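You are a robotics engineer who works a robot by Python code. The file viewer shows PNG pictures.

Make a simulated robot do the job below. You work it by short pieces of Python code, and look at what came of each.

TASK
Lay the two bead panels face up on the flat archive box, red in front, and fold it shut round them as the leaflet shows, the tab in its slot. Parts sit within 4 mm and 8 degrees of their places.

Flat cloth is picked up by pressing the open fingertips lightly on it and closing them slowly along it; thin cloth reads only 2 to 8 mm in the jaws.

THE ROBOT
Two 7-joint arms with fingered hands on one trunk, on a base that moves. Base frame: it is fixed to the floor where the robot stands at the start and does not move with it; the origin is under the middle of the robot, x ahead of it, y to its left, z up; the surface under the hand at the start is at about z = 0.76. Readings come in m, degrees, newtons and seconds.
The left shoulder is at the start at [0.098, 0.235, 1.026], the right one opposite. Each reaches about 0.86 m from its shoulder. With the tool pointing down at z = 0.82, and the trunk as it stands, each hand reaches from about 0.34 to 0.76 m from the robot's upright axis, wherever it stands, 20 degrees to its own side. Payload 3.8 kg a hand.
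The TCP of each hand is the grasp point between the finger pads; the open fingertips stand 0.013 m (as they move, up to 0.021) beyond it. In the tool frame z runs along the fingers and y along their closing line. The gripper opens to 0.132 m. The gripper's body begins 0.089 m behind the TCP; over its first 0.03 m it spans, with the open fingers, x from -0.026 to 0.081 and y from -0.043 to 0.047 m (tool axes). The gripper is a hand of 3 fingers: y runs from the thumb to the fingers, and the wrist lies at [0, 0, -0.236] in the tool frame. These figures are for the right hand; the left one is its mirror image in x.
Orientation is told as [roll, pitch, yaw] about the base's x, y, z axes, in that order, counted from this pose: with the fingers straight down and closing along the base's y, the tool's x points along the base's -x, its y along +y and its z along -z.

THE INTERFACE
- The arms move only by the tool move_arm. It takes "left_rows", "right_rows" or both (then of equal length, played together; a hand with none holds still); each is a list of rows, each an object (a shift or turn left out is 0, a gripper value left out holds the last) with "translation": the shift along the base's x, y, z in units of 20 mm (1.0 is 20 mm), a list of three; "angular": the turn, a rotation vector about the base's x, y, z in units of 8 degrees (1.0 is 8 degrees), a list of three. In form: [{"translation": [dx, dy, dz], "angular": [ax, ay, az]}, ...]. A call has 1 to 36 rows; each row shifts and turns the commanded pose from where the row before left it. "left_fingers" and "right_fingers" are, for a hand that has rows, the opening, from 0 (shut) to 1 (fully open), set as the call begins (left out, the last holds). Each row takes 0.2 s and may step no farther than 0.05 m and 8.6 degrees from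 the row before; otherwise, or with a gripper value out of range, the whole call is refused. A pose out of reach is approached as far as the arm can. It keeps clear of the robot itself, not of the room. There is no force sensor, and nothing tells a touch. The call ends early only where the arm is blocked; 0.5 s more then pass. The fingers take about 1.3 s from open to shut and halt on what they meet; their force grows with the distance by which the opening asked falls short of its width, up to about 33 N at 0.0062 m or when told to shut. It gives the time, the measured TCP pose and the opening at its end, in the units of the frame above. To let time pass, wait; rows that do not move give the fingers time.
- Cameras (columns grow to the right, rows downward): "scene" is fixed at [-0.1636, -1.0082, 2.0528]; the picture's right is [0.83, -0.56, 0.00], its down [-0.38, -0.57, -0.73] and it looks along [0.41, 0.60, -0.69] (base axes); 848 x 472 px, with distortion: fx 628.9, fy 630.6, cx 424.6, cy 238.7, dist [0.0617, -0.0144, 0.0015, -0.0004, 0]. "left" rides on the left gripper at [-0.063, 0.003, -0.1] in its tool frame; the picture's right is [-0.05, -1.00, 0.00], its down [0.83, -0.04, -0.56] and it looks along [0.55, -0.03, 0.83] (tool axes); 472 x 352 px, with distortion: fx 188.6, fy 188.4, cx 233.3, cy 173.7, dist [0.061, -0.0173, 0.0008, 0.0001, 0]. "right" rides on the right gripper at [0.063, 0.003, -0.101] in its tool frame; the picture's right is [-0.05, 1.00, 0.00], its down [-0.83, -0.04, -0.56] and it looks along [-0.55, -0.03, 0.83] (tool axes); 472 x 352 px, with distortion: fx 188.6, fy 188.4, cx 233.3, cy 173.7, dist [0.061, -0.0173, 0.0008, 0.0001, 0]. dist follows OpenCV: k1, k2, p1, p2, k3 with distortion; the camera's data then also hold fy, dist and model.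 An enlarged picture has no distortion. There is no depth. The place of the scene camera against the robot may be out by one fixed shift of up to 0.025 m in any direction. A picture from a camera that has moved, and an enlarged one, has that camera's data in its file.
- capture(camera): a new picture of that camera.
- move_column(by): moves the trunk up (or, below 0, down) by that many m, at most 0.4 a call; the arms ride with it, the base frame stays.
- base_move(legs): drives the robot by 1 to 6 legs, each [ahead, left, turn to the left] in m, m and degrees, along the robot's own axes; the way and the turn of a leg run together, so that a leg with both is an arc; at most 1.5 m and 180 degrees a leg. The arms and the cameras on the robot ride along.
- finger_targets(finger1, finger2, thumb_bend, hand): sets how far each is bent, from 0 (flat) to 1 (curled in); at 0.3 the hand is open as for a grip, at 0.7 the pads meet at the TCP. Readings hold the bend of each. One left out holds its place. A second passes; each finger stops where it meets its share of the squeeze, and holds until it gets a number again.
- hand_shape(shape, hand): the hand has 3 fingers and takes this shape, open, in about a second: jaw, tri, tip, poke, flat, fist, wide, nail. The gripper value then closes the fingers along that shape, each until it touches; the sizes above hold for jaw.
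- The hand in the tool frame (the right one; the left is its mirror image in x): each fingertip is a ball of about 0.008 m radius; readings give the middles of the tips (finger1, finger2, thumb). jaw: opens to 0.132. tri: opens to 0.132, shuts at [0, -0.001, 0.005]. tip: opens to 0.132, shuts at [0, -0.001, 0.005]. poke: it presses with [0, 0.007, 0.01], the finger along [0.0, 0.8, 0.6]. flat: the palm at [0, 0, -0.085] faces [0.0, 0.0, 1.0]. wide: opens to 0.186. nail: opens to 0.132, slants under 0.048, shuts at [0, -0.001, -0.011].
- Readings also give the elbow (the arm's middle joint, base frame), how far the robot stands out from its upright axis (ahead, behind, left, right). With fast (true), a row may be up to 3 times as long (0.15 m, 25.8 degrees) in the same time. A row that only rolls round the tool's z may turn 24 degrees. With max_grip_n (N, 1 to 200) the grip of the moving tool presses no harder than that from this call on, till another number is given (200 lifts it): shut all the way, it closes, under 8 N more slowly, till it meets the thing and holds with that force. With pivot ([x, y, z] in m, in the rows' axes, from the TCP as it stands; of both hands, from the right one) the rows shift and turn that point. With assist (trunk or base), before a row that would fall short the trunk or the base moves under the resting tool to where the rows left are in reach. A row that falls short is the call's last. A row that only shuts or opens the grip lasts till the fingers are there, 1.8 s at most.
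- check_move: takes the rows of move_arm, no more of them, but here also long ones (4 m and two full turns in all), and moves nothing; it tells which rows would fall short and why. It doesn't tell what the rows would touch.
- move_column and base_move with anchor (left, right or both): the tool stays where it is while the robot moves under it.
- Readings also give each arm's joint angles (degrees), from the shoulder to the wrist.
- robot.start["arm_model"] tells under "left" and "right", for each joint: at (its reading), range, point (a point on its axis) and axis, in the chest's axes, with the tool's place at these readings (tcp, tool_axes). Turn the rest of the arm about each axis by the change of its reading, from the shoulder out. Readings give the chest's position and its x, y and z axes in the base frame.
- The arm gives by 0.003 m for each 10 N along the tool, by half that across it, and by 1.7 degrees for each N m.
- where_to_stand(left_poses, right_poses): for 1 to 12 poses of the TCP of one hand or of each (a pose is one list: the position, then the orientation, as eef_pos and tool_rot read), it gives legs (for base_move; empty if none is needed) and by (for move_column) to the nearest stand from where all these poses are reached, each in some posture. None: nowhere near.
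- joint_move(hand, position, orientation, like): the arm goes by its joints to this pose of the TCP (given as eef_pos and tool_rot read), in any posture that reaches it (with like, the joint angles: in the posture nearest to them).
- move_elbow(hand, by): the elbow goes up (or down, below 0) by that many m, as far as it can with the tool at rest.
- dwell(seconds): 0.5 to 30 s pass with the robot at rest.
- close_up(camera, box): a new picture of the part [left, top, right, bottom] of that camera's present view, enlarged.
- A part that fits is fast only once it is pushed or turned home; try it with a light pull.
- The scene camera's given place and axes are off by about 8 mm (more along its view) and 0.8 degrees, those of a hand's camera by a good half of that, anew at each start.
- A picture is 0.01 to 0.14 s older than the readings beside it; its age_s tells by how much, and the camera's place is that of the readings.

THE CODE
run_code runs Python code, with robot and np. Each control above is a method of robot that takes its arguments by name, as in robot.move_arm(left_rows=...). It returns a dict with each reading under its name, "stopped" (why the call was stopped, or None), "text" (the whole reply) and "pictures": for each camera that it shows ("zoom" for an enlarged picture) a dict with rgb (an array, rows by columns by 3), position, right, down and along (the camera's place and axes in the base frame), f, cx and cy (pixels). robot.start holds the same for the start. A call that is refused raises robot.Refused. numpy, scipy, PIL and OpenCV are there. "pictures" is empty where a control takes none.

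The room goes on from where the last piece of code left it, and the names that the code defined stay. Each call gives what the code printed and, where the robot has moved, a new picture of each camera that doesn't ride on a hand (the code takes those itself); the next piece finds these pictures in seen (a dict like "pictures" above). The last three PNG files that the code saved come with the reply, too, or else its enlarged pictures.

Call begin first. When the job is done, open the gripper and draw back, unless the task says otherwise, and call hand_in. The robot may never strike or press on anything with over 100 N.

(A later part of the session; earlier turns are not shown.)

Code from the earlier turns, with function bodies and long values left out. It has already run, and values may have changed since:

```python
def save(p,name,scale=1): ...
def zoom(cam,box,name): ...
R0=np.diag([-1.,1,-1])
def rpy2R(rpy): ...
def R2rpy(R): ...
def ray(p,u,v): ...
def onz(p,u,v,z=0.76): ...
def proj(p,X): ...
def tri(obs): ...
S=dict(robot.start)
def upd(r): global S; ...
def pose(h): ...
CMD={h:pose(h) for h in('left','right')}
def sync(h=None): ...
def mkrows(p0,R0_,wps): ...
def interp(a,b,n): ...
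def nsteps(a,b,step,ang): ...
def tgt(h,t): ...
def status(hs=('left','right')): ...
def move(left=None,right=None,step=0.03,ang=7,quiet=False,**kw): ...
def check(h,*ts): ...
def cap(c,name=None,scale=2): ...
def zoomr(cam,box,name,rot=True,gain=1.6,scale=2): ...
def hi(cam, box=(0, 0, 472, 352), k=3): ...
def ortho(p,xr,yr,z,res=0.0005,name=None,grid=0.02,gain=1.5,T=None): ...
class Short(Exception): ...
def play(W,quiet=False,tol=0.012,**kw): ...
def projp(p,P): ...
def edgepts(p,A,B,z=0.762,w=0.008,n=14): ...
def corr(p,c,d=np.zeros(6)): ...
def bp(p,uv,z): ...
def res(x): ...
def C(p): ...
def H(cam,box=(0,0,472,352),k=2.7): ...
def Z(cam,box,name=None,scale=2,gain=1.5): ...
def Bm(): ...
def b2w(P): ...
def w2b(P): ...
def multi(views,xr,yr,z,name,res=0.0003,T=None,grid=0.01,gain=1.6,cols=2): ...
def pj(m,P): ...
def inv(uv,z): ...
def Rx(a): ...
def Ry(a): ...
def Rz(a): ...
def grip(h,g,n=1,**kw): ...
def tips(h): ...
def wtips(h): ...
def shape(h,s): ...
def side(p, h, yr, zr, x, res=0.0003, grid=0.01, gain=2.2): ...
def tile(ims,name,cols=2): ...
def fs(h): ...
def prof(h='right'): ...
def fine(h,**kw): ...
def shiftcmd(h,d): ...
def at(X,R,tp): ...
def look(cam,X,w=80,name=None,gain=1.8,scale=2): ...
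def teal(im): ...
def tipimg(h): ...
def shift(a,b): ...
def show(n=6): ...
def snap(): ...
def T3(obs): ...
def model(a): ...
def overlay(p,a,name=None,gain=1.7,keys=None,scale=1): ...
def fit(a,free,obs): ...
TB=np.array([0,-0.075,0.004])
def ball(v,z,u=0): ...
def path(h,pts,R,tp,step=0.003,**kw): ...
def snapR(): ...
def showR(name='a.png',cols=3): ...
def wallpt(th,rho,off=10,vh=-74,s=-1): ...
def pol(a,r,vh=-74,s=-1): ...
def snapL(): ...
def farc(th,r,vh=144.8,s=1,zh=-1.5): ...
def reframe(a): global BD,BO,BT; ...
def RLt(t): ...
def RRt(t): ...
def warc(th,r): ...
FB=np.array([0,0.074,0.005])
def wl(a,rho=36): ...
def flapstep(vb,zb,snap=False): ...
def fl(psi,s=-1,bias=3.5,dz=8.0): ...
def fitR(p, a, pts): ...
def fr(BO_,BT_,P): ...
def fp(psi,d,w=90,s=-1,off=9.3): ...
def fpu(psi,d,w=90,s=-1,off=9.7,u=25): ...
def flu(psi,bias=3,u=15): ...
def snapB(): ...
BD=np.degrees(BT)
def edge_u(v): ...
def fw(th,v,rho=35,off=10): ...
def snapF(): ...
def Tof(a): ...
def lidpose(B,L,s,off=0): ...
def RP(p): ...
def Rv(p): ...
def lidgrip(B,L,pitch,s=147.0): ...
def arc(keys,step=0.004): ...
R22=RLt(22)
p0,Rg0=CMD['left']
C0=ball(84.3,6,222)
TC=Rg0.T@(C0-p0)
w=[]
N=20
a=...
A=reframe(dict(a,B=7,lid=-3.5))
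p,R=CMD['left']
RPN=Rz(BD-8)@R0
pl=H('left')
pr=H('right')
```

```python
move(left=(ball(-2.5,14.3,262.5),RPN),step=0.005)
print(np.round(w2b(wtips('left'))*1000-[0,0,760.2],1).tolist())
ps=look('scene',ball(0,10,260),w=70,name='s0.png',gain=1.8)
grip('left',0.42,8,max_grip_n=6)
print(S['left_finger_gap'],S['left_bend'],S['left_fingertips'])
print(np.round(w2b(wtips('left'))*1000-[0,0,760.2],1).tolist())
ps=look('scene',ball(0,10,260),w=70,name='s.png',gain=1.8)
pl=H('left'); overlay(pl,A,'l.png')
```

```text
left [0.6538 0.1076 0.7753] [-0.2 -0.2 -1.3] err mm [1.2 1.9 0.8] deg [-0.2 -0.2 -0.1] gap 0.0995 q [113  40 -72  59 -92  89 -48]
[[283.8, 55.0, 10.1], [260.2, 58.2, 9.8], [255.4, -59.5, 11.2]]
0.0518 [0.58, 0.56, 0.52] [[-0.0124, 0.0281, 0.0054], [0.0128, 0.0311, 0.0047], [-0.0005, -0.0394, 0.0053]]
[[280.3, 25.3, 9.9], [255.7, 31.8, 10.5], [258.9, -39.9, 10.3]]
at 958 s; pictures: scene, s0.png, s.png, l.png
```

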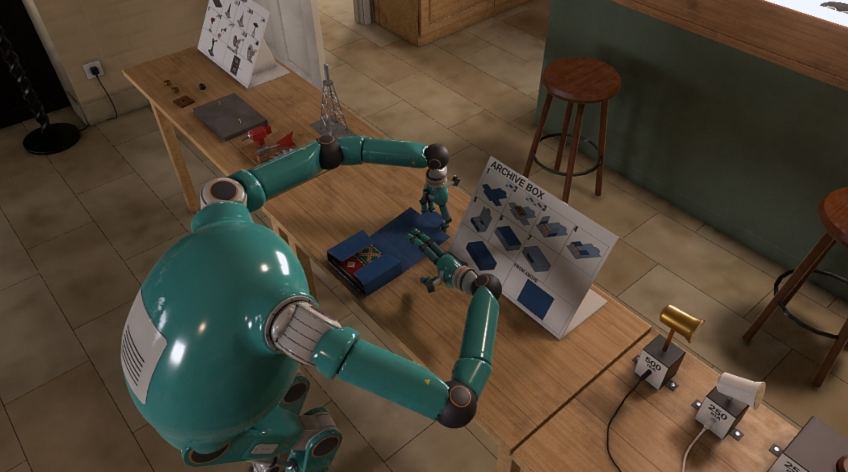

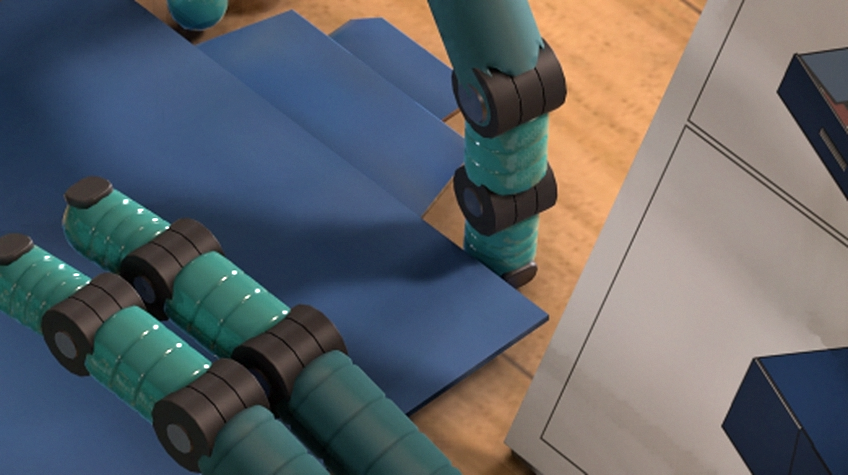

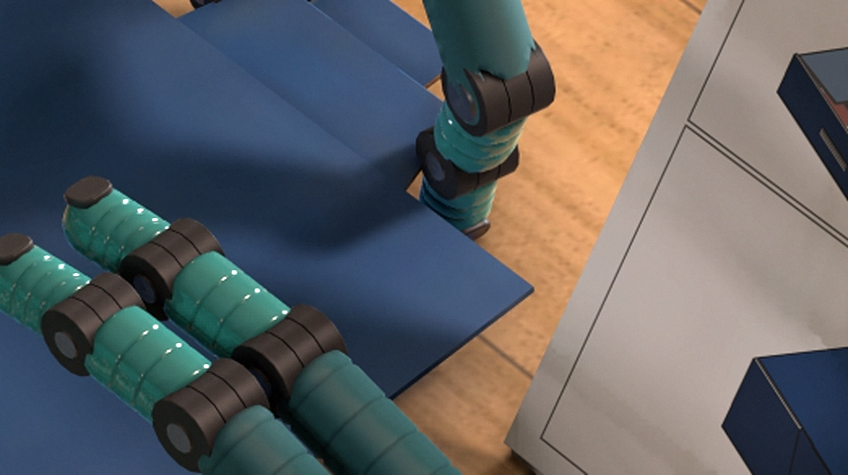

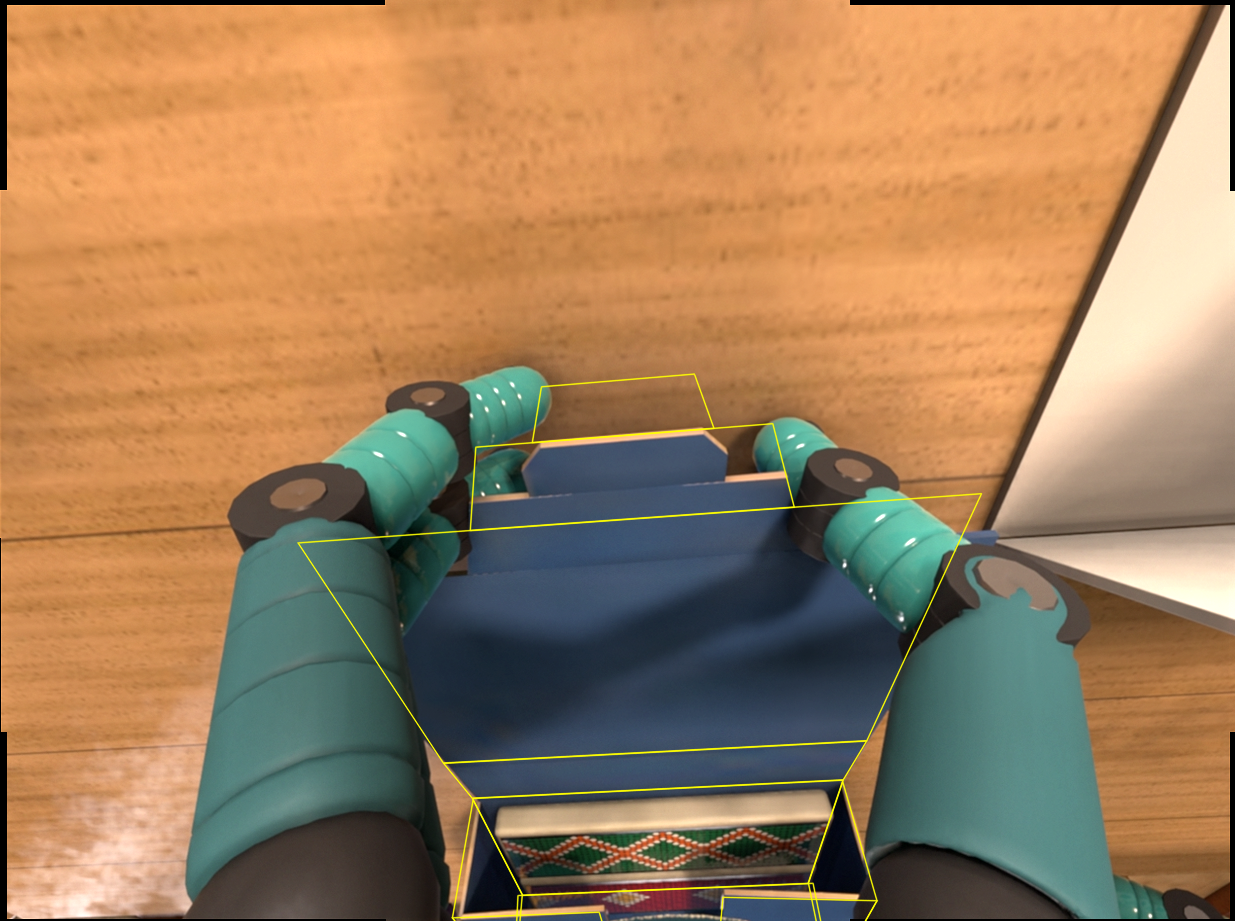

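```python
pr=H('right')
a=fit(dict(A,B=9,lid=0,lip=0),['du','dv','yaw','B','lid','lip'],[(pl,'lip',3,(470,499)),(pl,'lip',2,(785,476)),(pl,'lip',0,(468,574)),(pl,'lid',2,(996,535)),(pl,'Lw',1,(476,801)),(pl,'Rw',1,(838,782)),(pl,'Lw',2,(455,919)),(pl,'Rw',2,(872,899))])
m=model(a); print(np.round(m['lip']*1000-[0,0,760.2],1))
A=reframe(a); RV=Rz(BD)@R0
p0,Rg0=CMD['left']
u0,z0=lidpose(A['B'],A['lid'],147); T0=A['B']+A['lid']
cv=w2b(p0)[1]*1000
TG=Rg0.T@(ball(cv,z0,u0)-p0); print(TG,u0,z0,cv)
def lidgrip(B,L,pitch,s=146.5,dv=0):
    u,z=lidpose(B,L,s); return at(ball(cv+dv,z,u),Rv(pitch)@Rg0,TG)
arc([(12,3,6),(17,8,15),(22,13,24)],0.004)
print(S['left_finger_gap'],S['left_bend'],S['left_fingertips'])
pl=H('left'); overlay(pl,dict(A,B=22,lid=13),'l.png')
pr=H('right'); overlay(pr,dict(A,B=22,lid=13),'r.png')
ps=look('scene',ball(0,50,150),w=160,name='s.png',gain=1.6)
```

```text
{'du': -2.3, 'dv': 0.1, 'yaw': -0.0, 'Rw': 94, 'Rf': 91, 'Lw': 91.5, 'Lf': 90.5, 'F': 68, 'B': 24.6, 'lid': -23.0, 'lip': 7.1} res [ 0  0 -1  0 -1 -2  0  1 -3  0  3  1 -2  0  3  3]
[[238.5  41.6  22.9]
 [238.5 -41.4  22.9]
 [264.2 -33.4  26.8]
 [264.2  33.6  26.8]]
frame [0.3894 0.077 ] 6.777361067454899 moved [-32.2617   7.7362] 0.4999999999999975
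[ 0.0104 -0.0015 -0.009 ] 254.26754792709724 23.253397336343085 -2.5999999999999983
left [0.6286 0.1054 0.858 ] [  3.6 -24.1  -2.2] err mm [-0.8  2.5  0.4] deg [ 0.  -0.3 -0.2] gap 0.0518 q [ 117   55  -72   96 -108   86  -23]
0.0518 [0.58, 0.57, 0.51] [[-0.0124, 0.0281, 0.0054], [0.0132, 0.0292, 0.0045], [0.0004, -0.0399, 0.0042]]
at 963 s; pictures: scene, l.png, r.png, s.png
```

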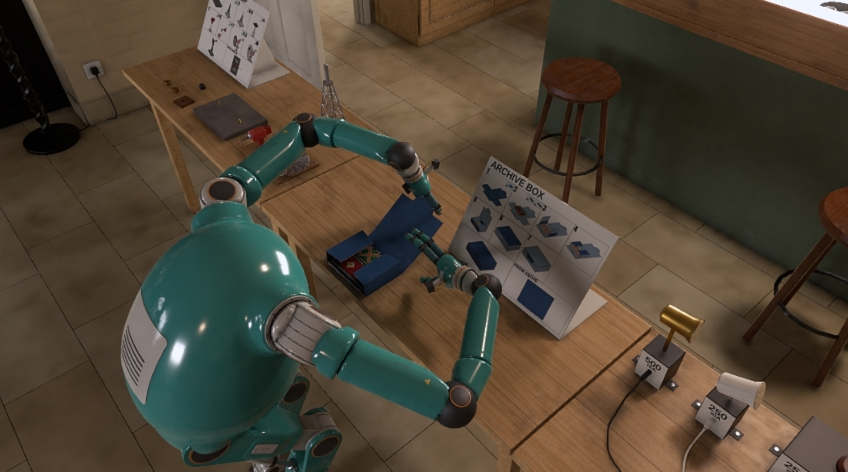

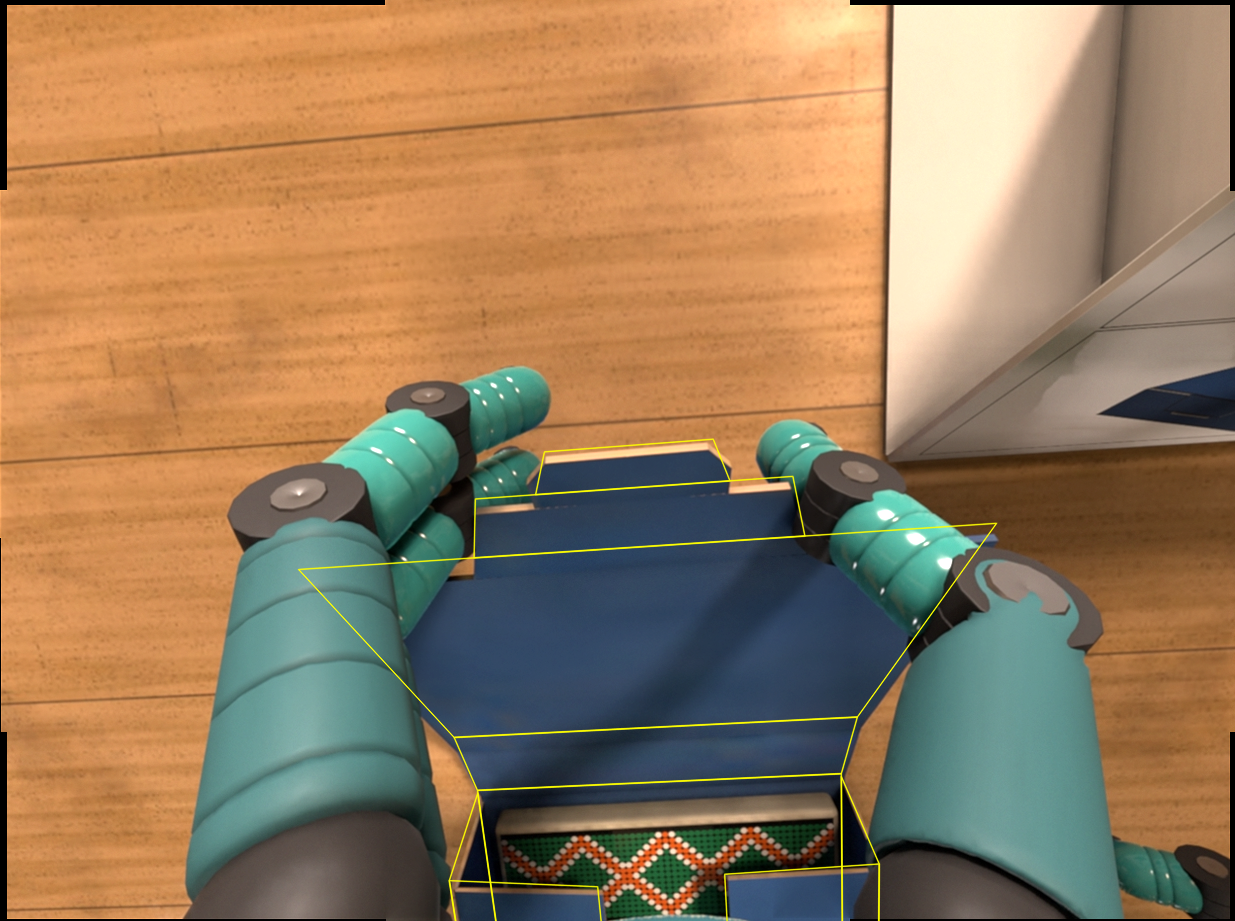

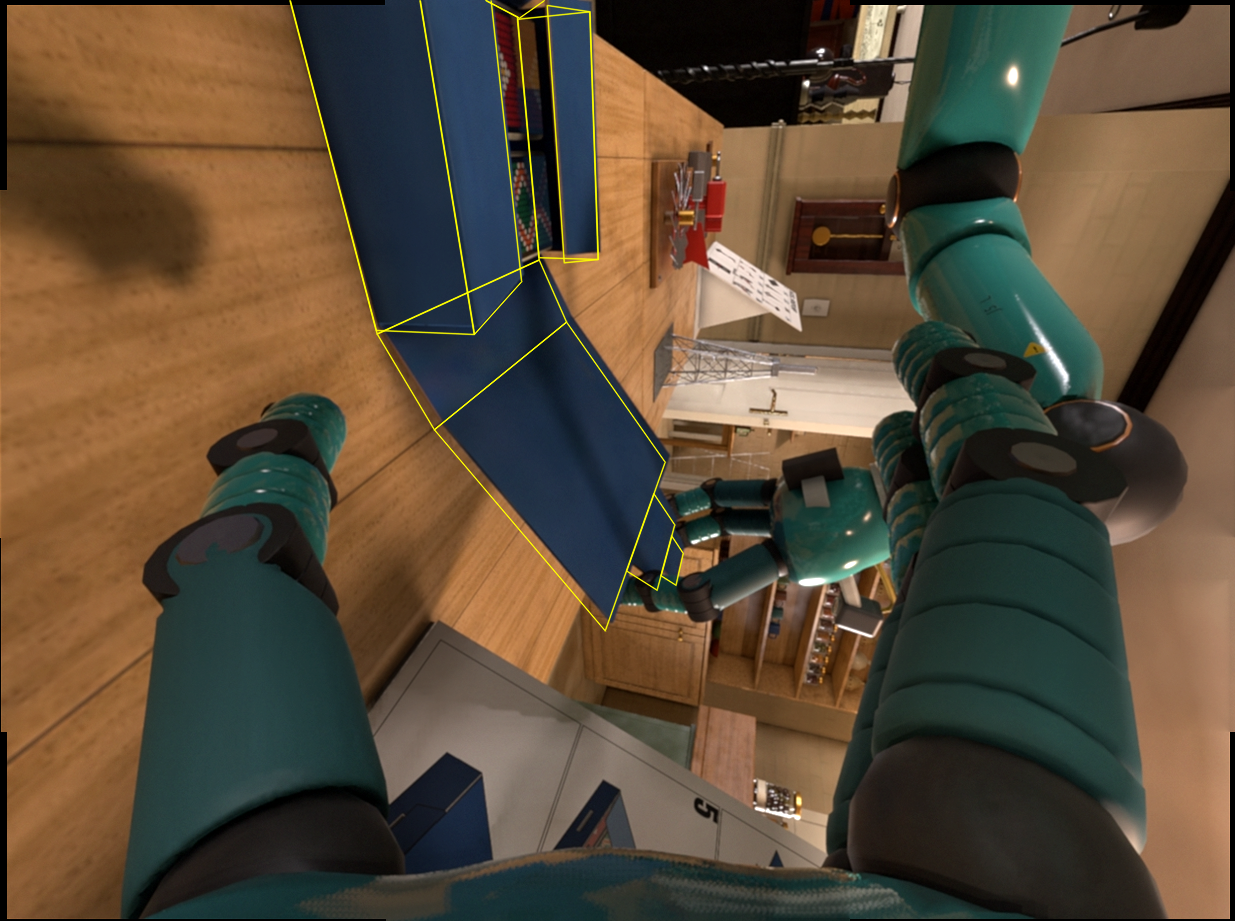

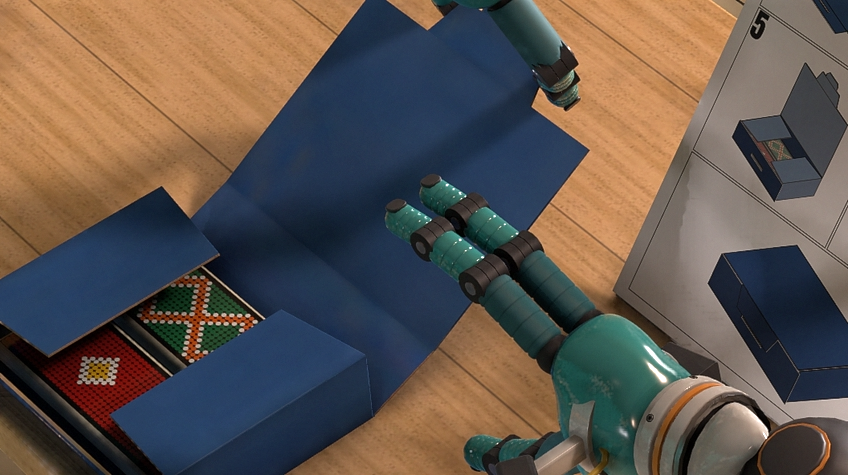

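```python
keys=[(30,15,32),(40,17,41),(50,18,50),(60,18,58),(70,18,65),(80,18,72),(90,20,82)]
check('left',*[lidgrip(*k) for k in keys])
arc([(30,15,32,145.5),(40,17,41,145),(52,18,52,145)],0.005)
print(S['left_finger_gap'],S['left_bend'],S['left_fingertips'])
pl=H('left'); overlay(pl,dict(A,B=52,lid=18),'l.png')
pr=H('right'); overlay(pr,dict(A,B=52,lid=18),'r.png')
ps=look('scene',ball(0,80,100),w=160,name='s.png',gain=1.6)
```

```text
left hand would fall short: row 5, 6, 7 (row 5: joint 4, 6 at its end (1 is at the shoulder); short by 0.005 m and 1.0 degrees; the last pose is in reach with the trunk moved by 0.15 m; with assist the robot looks for a place from which the rows are in reach)
left fingertips at the last pose, as now bent (base frame): [[0.42, 0.107, 0.968], [0.416, 0.111, 0.944], [0.423, 0.041, 0.947]]
left [0.5472 0.0964 0.9339] [ 10.2 -51.3  -6.1] err mm [ 1.6  3.4 -1.6] deg [ 0.1 -0.   0.1] gap 0.0515 q [ 122   58  -74  131 -130  101    5]
0.0515 [0.58, 0.57, 0.51] [[-0.0124, 0.0281, 0.0054], [0.0132, 0.0292, 0.0045], [0.0004, -0.0399, 0.0042]]
at 969 s; pictures: scene, l.png, r.png, s.png
```

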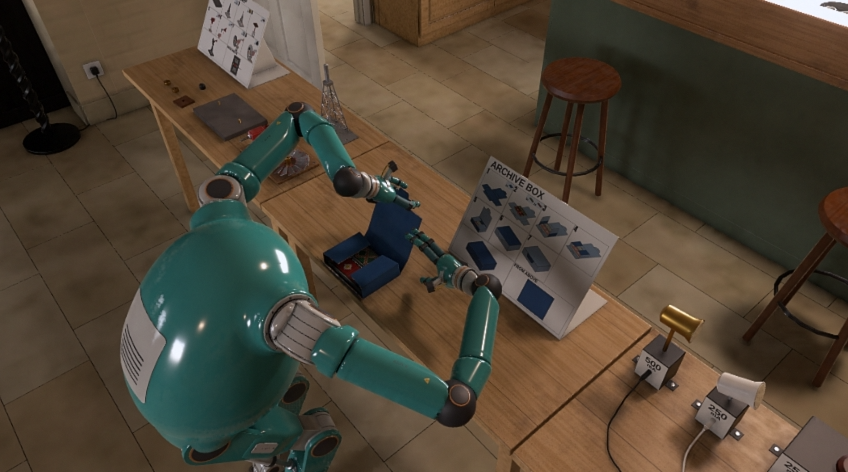

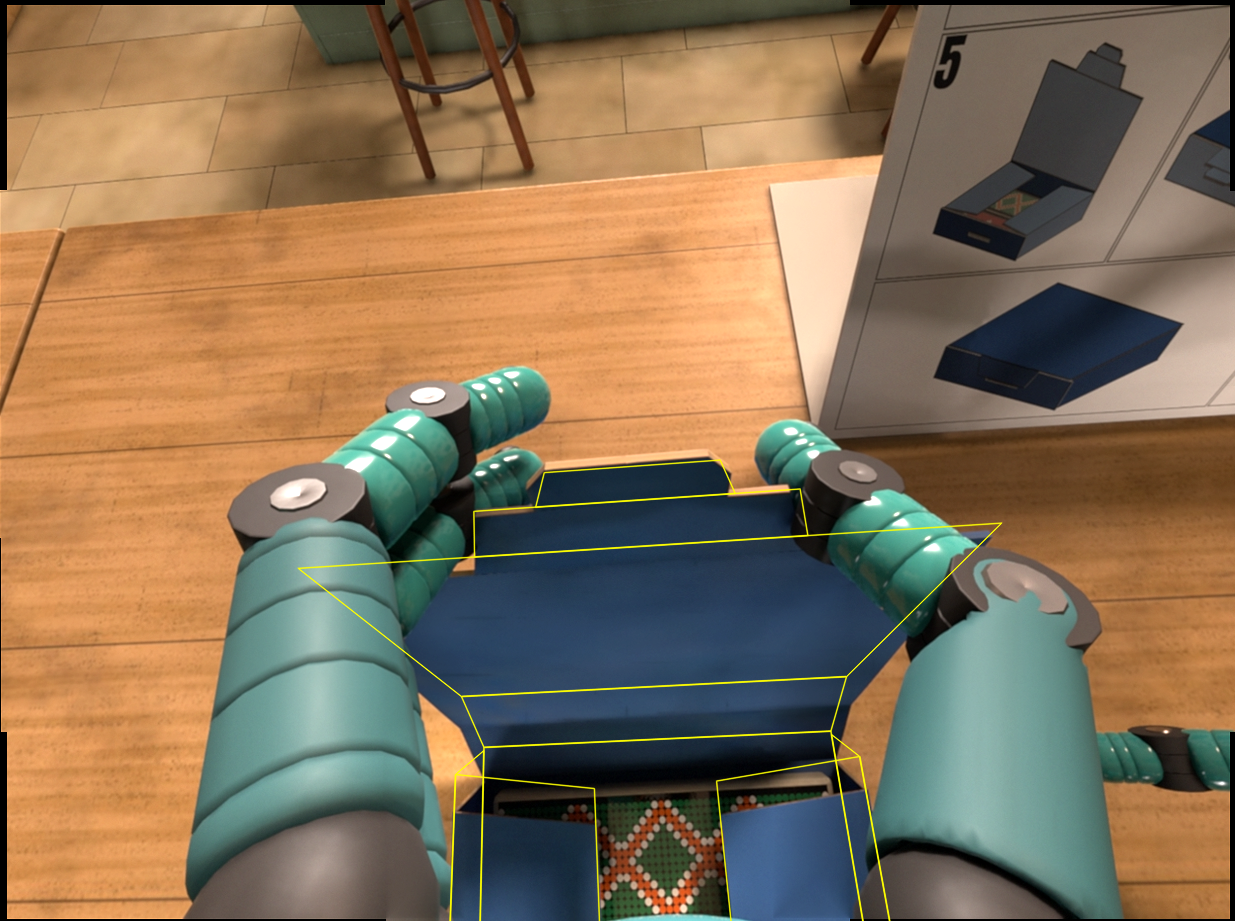

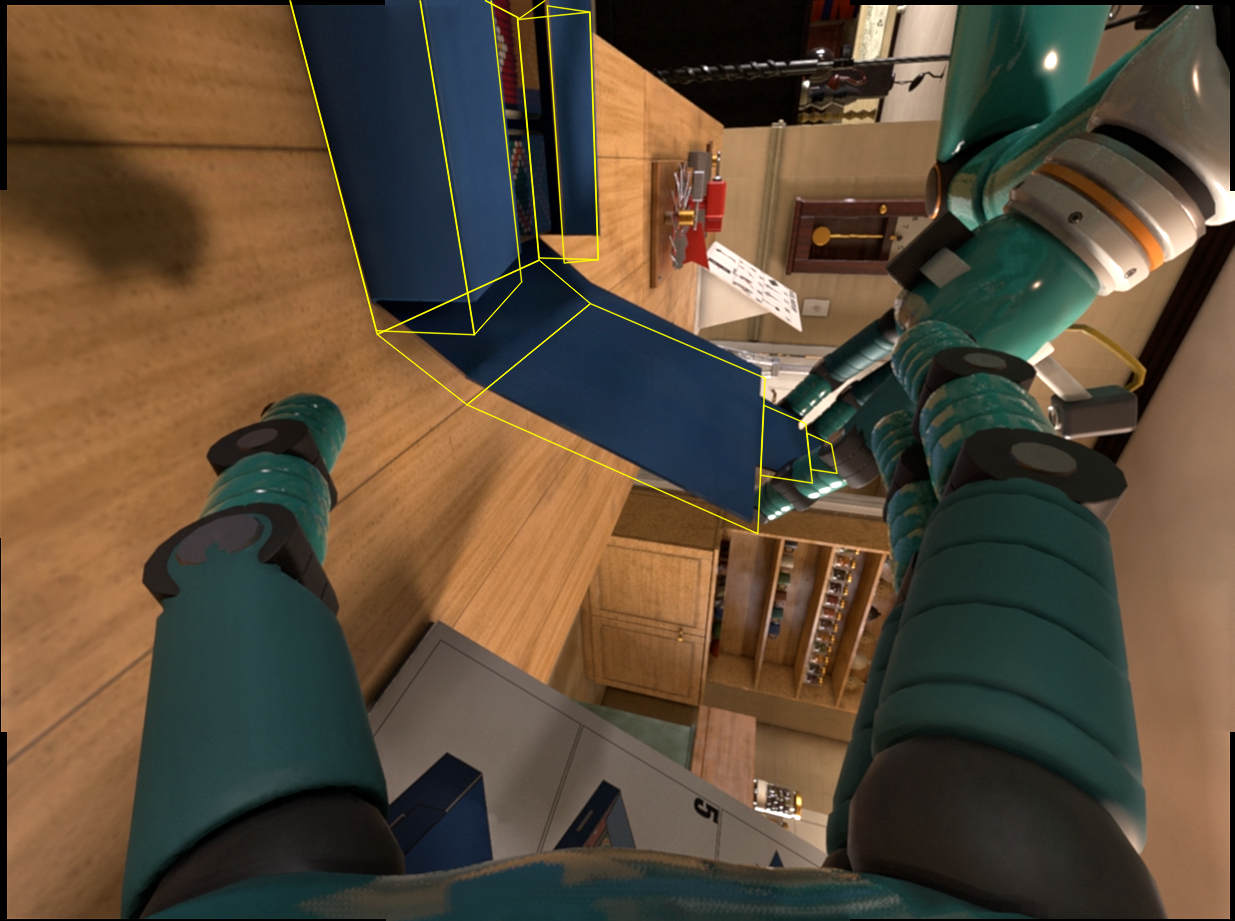

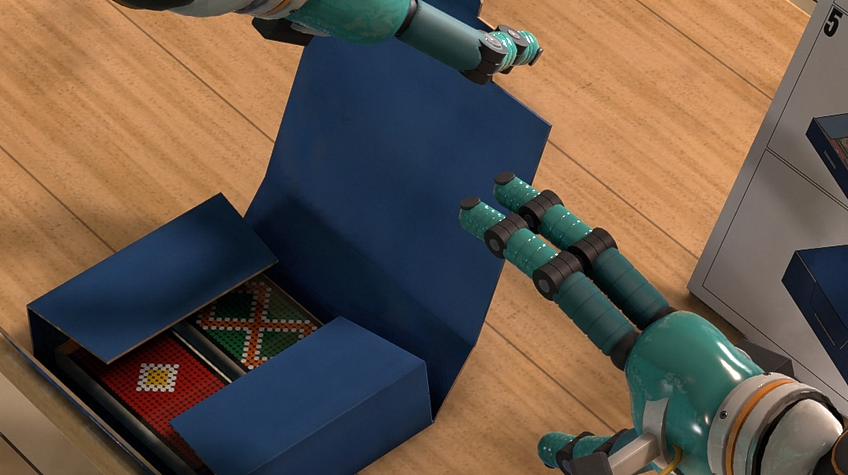

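```python
print(S['stands out'], S['robot x, y, heading'])
pL=pose('left'); cL=CMD['left']
r=upd(robot.base_move(legs=[[-0.14,0,0]],anchor='left')); print(r['text'])
print(pose('left')[0]-pL[0])
sync('right')
pl=H('left'); overlay(pl,dict(A,B=52,lid=18),'l.png')
pr=H('right'); overlay(pr,dict(A,B=52,lid=18),'r.png')
```

```text
[0.571, 0.282, 0.431, 0.563] [0.0004, 0.0043, 0.3]
t: 972.3
left_eef_pos: [0.5472, 0.0965, 0.9343]
left_tool_rot: [10.2, -51.4, -6.2]
left_finger_gap: 0.0512
left_shape: jaw
left_bend: [0.58, 0.57, 0.51]
left_fingertips: [[-0.0124, 0.0281, 0.0054], [0.0132, 0.0292, 0.0045], [0.0004, -0.0399, 0.0042]]
left_joint angles: [119.7, 53.8, -75.2, 101.9, -134.4, 83.6, -13.3]
left_elbow: [0.2537, 0.3541, 1.0751]
right_eef_pos: [0.327, -0.0765, 0.8806]
right_tool_rot: [74.9, -0.2, 10.3]
right_finger_gap: 0.1317
right_shape: jaw
right_bend: [0.3, 0.29, 0.3]
right_fingertips: [[0.0124, 0.0739, 0.005], [-0.0118, 0.0745, 0.0049], [0.0001, -0.0744, 0.0041]]
right_joint angles: [65.9, 67.4, -32.9, 104.0, 141.0, -59.9, -73.5]
right_elbow: [0.1349, -0.4891, 0.9208]
trunk travel left (down, up): [-0.33, 0.152]
robot x, y, heading: [-0.1402, -0.0012, 0.1]
stands out: [0.711, 0.282, 0.413, 0.563]
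chest position: [-0.0888, -0.001, 1.0301]
chest axes: [[0.8608, 0.0, -0.5089], [0.0, 1.0, 0.0], [0.5089, 0.0, 0.8608]]
[0.     0.0001 0.0004]
at 972 s; pictures: scene, l.png, r.png
```

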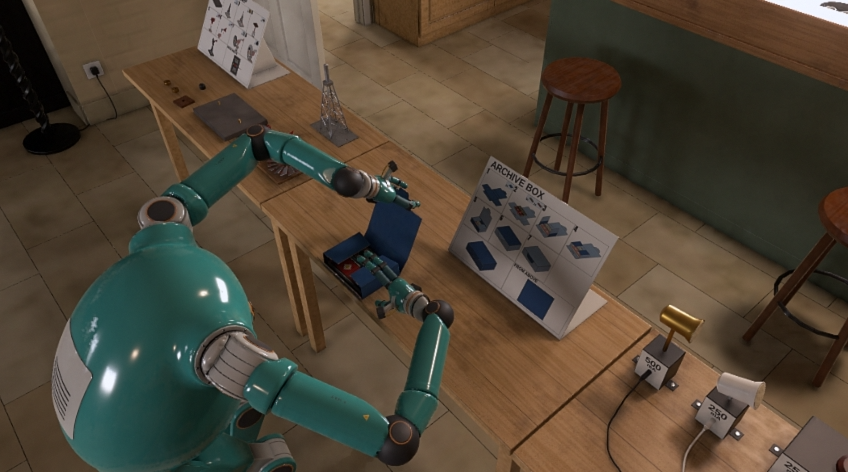

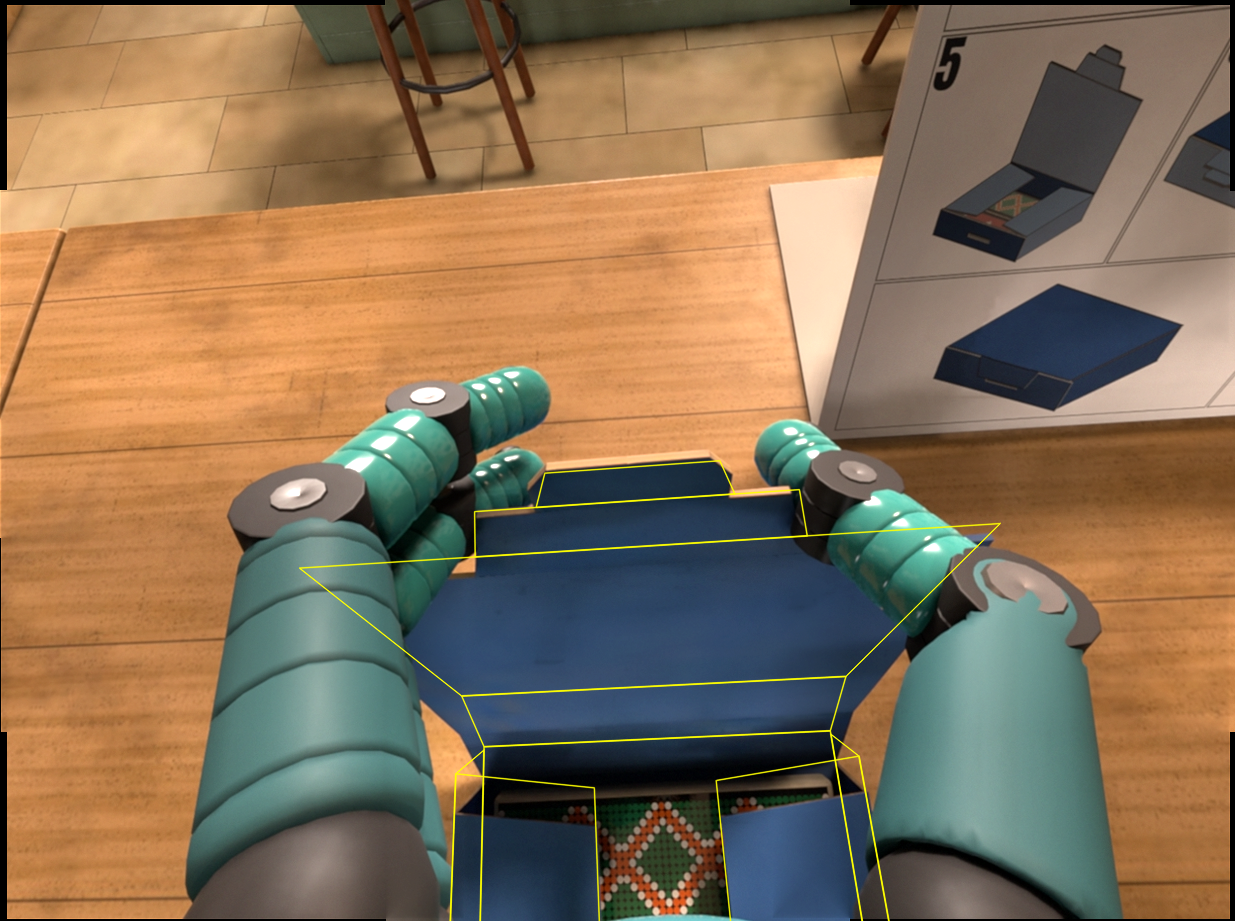

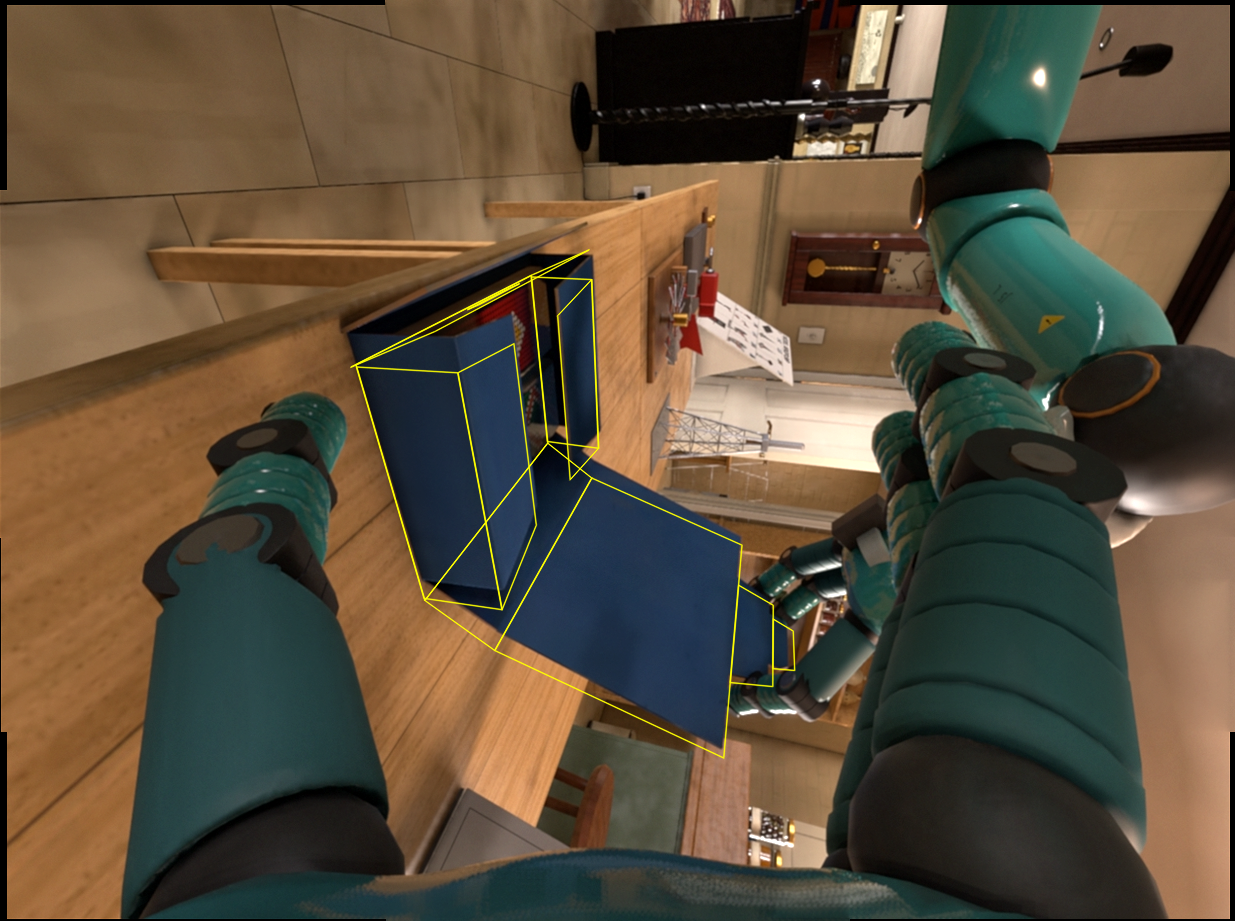

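```python
sync('left')
a=fit(dict(A,B=50,lid=17,lip=5),['du','dv','yaw','B','lid','F'],[(pr,'Rw',0,(350,334)),(pr,'Rw',3,(457,337)),(pr,'Rf',3,(511,316)),(pr,'Lw',3,(593,256)),(pr,'Lf',3,(557,288)),(pr,'Rw',2,(497,591)),(pr,'Rw',1,(422,582)),(pr,'lid',2,(724,744)),(pr,'lid',3,(741,540)),(pr,'F',3,(588,222)),(pr,'lid',1,(497,632))])
A=reframe(a); RV=Rz(BD)@R0
print(edge_u(-90),edge_u(90))
# right hand: on its side, fingers pointing towards +v and +u, thumb low
RS=Rz(-35)@RRt(75)
tg=at(ball(-30,30,-105),RS,TB)
check('right',at(ball(-130,40,-130),RS,TB),tg)
move(right=at(ball(-130,40,-130),RS,TB))
move(right=tg,step=0.015)
pr=H('right'); overlay(pr,A,'r.png')
ps=look('scene',ball(0,60,0),w=200,name='s.png',gain=1.6)
```

```text
{'du': -12.6, 'dv': 1.6, 'yaw': -0.1, 'Rw': 94, 'Rf': 91, 'Lw': 91.5, 'Lf': 90.5, 'F': 63.6, 'B': 55.7, 'lid': 10.9, 'lip': 5} res [ 0  0 -3  1  1  0 -2  3  0  4  3 -2 -2 -4 -2  2  0 -4 -2  1 -2 -3]
frame [0.3767 0.0771] 6.677361067454899 moved [-44.9625   7.8381] 0.39999999999999736
-70.29418696291022 -69.03752948542086
right hand would fall short: row 2, 3, 4 (row 2: joint 4 at its end (1 is at the shoulder); short by 0.008 m and 5.0 degrees; another posture of the arm reaches the last pose; with assist the robot looks for a place from which the rows are in reach)
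right fingertips at the last pose, as now bent (base frame): [[0.283, 0.076, 0.934], [0.305, 0.065, 0.935], [0.275, 0.035, 0.791]]
STOPPED None
['t: 974.3']
right [ 0.2767 -0.057   0.8745] [ 74.9   0.3 -23.2] err mm [ 6.6 -3.6  0.8] deg [0.  0.3 5.1] gap 0.1317 q [ 93  93 -86 144 127  12 -52]
Traceback (most recent call last):
  File "code145", line 10, in <module>
    move(right=at(ball(-130,40,-130),RS,TB))
    ~~~~^^^^^^^^^^^^^^^^^^^^^^^^^^^^^^^^^^^^
  File "code4", line 48, in move
    return play({h:interp(CMD[h],t,n) for h,t in T.items()},quiet=quiet,**kw)
  File "code11", line 16, in play
    raise Short()
Short
at 974 s; pictures: scene
```

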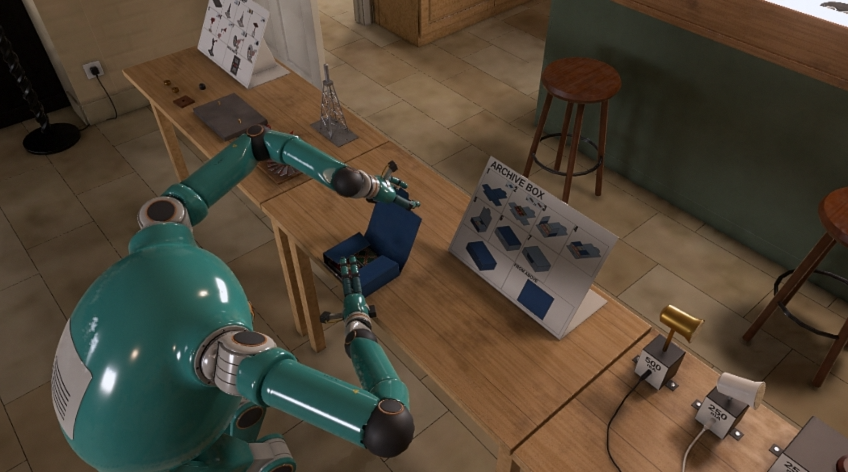

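```python
RS=Rz(-18)@RRt(75)
tg=at(ball(-35,28,-103),RS,TB)
r=check('right',at(ball(-110,35,-120),RS,TB),tg)
if 'every row' in r['text']:
    move(right=at(ball(-110,35,-120),RS,TB))
    move(right=tg,step=0.015)
    pr=H('right'); overlay(pr,A,'r.png')
    ps=look('scene',ball(0,60,0),w=200,name='s.png',gain=1.6)
```

```text
every row is in reach
right fingertips at the last pose, as now bent (base frame): [[0.275, 0.072, 0.932], [0.298, 0.068, 0.933], [0.28, 0.031, 0.789]]
right [ 0.2727 -0.0301  0.8695] [ 74.8  -0.4 -11.1] err mm [-0.6  0.7  0.8] deg [-0.3 -0.4  0.2] gap 0.1317 q [ 63  80 -46 135 113 -14 -42]
right [0.2826 0.0479 0.8614] [ 74.8  -0.4 -11.1] err mm [ 1.1  2.3 -0.3] deg [-0.3 -0.4  0.2] gap 0.1317 q [ 73  64 -54 132  65 -19   4]
at 977 s; pictures: scene, r.png, s.png
```

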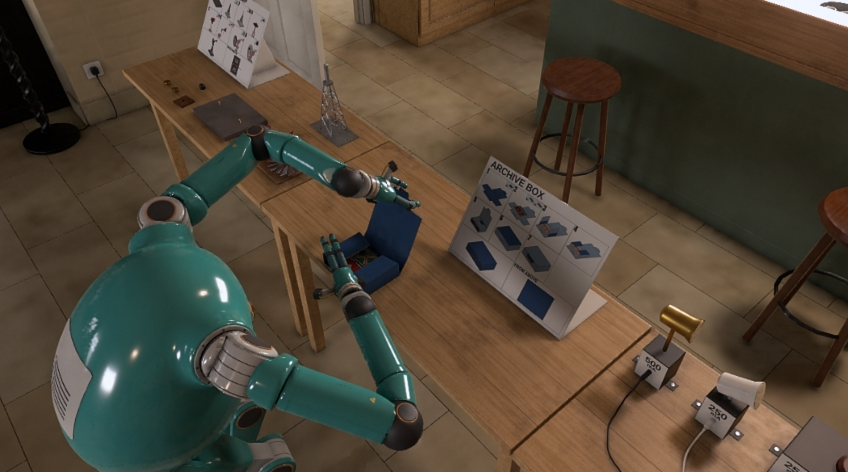

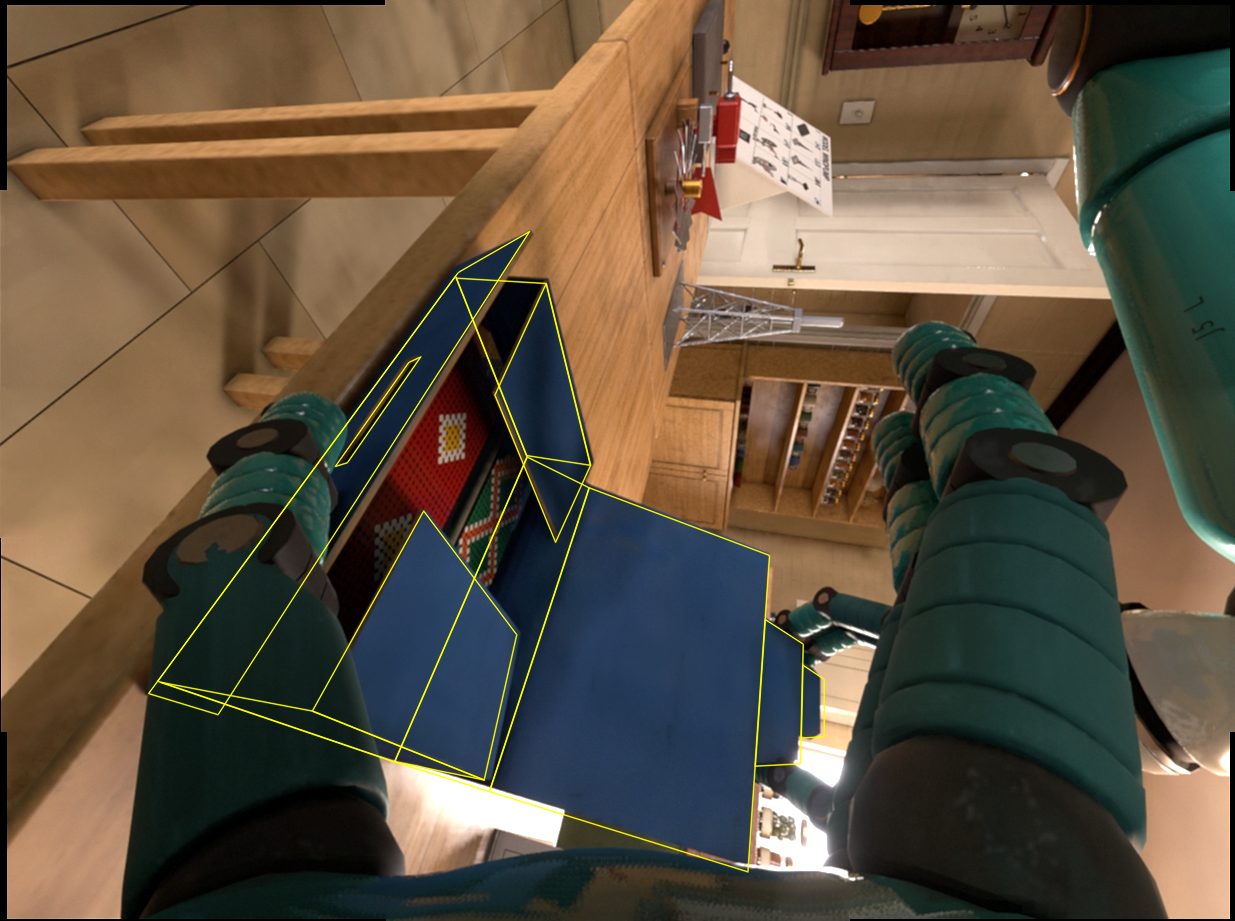

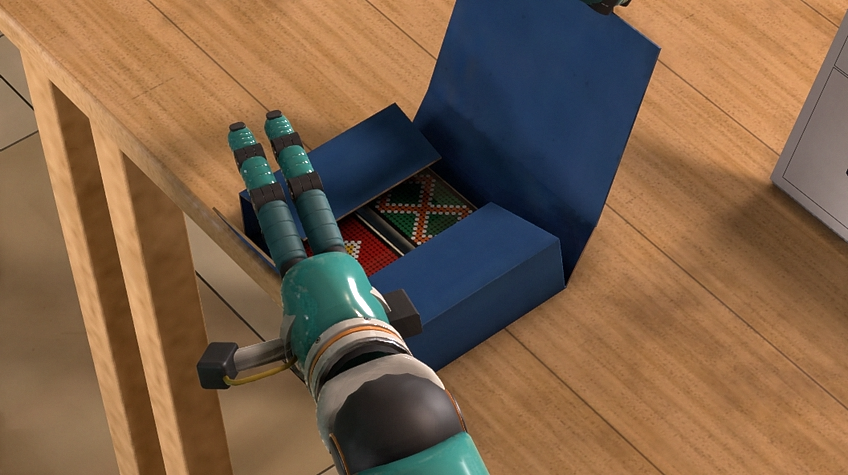

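```python
move(right=at(ball(-35,28,-112),RS,TB),step=0.01)
RS=Rz(-20)@RRt(66)
move(right=at(ball(-35,34,-112),RS,TB))
grip('right',0.6,4)
TB6=np.array(S['right_fingertips'][2]); print(TB6)
move(right=at(ball(-30,30,-100),RS,TB6),step=0.01)
pL0,RL0=CMD['left']; G0=w2b(pL0+RL0@TG)*1000-[0,0,760.2]; print(G0)
def leftpose(dB,du,dr=0,k=0.85):
    x,z=G0[0]-65.5,G0[2]; r=np.hypot(x,z)+dr; t=np.arctan2(z,x)+np.radians(dB)
    return at(ball(G0[1],r*np.sin(t),65.5+du+r*np.cos(t)),Rv(k*dB)@RL0,TG)
path('right',[ball(-30,31,-77)],RS,TB6,step=0.003)
pr=H('right'); overlay(pr,dict(A,F=85),'r0.png')
N=10
play({'left':[leftpose(12*i/N,20*i/N) for i in range(1,N+1)],'right':[at(ball(-30,31,-77+21*i/N),RS,TB6) for i in range(1,N+1)]})
pr=H('right'); overlay(pr,dict(A,F=85,du=20,B=68),'r.png')
ps=look('scene',ball(0,80,0),w=220,name='s.png',gain=1.6)
```

```text
right [0.2745 0.0448 0.8624] [ 74.7  -0.3 -11.2] err mm [1.9 0.2 0.7] deg [-0.4 -0.2  0.1] gap 0.1317 q [ 71  64 -52 133  63 -20   5]
right [0.2762 0.0552 0.865 ] [ 66.   -0.5 -13.4] err mm [ 0.5 -0.3  0.7] deg [-0.1 -0.5 -0.1] gap 0.1317 q [ 76  60 -50 135  59 -36  15]
[ 0.0005 -0.0488  0.0042]
right [0.2861 0.0521 0.8352] [ 66.1  -0.5 -13.4] err mm [ 1.1  0.9 -1.3] deg [-0.  -0.5 -0.1] gap 0.0779 q [ 73  60 -52 132  59 -32  10]
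[158.072   -0.608  171.2844]
right [0.309  0.0556 0.8371] [ 66.   -0.2 -13.3] err mm [ 1.1  1.7 -0.4] deg [-0.  -0.2  0. ] gap 0.0794 q [ 77  60 -54 127  64 -30   6]
left [0.5293 0.0958 0.9534] [ 14.7 -60.9 -10. ] err mm [0.3 1.4 1.2] deg [-0.   0.4 -0. ] gap 0.0512 q [ 119   55  -77  111 -146   88   -6]
right [0.3303 0.0555 0.8366] [ 65.9  -0.4 -13.3] err mm [ 1.6 -0.8 -0.9] deg [-0.2 -0.4  0. ] gap 0.0795 q [ 79  60 -55 123  70 -28   1]
at 986 s; pictures: scene, r0.png, r.png, s.png
```

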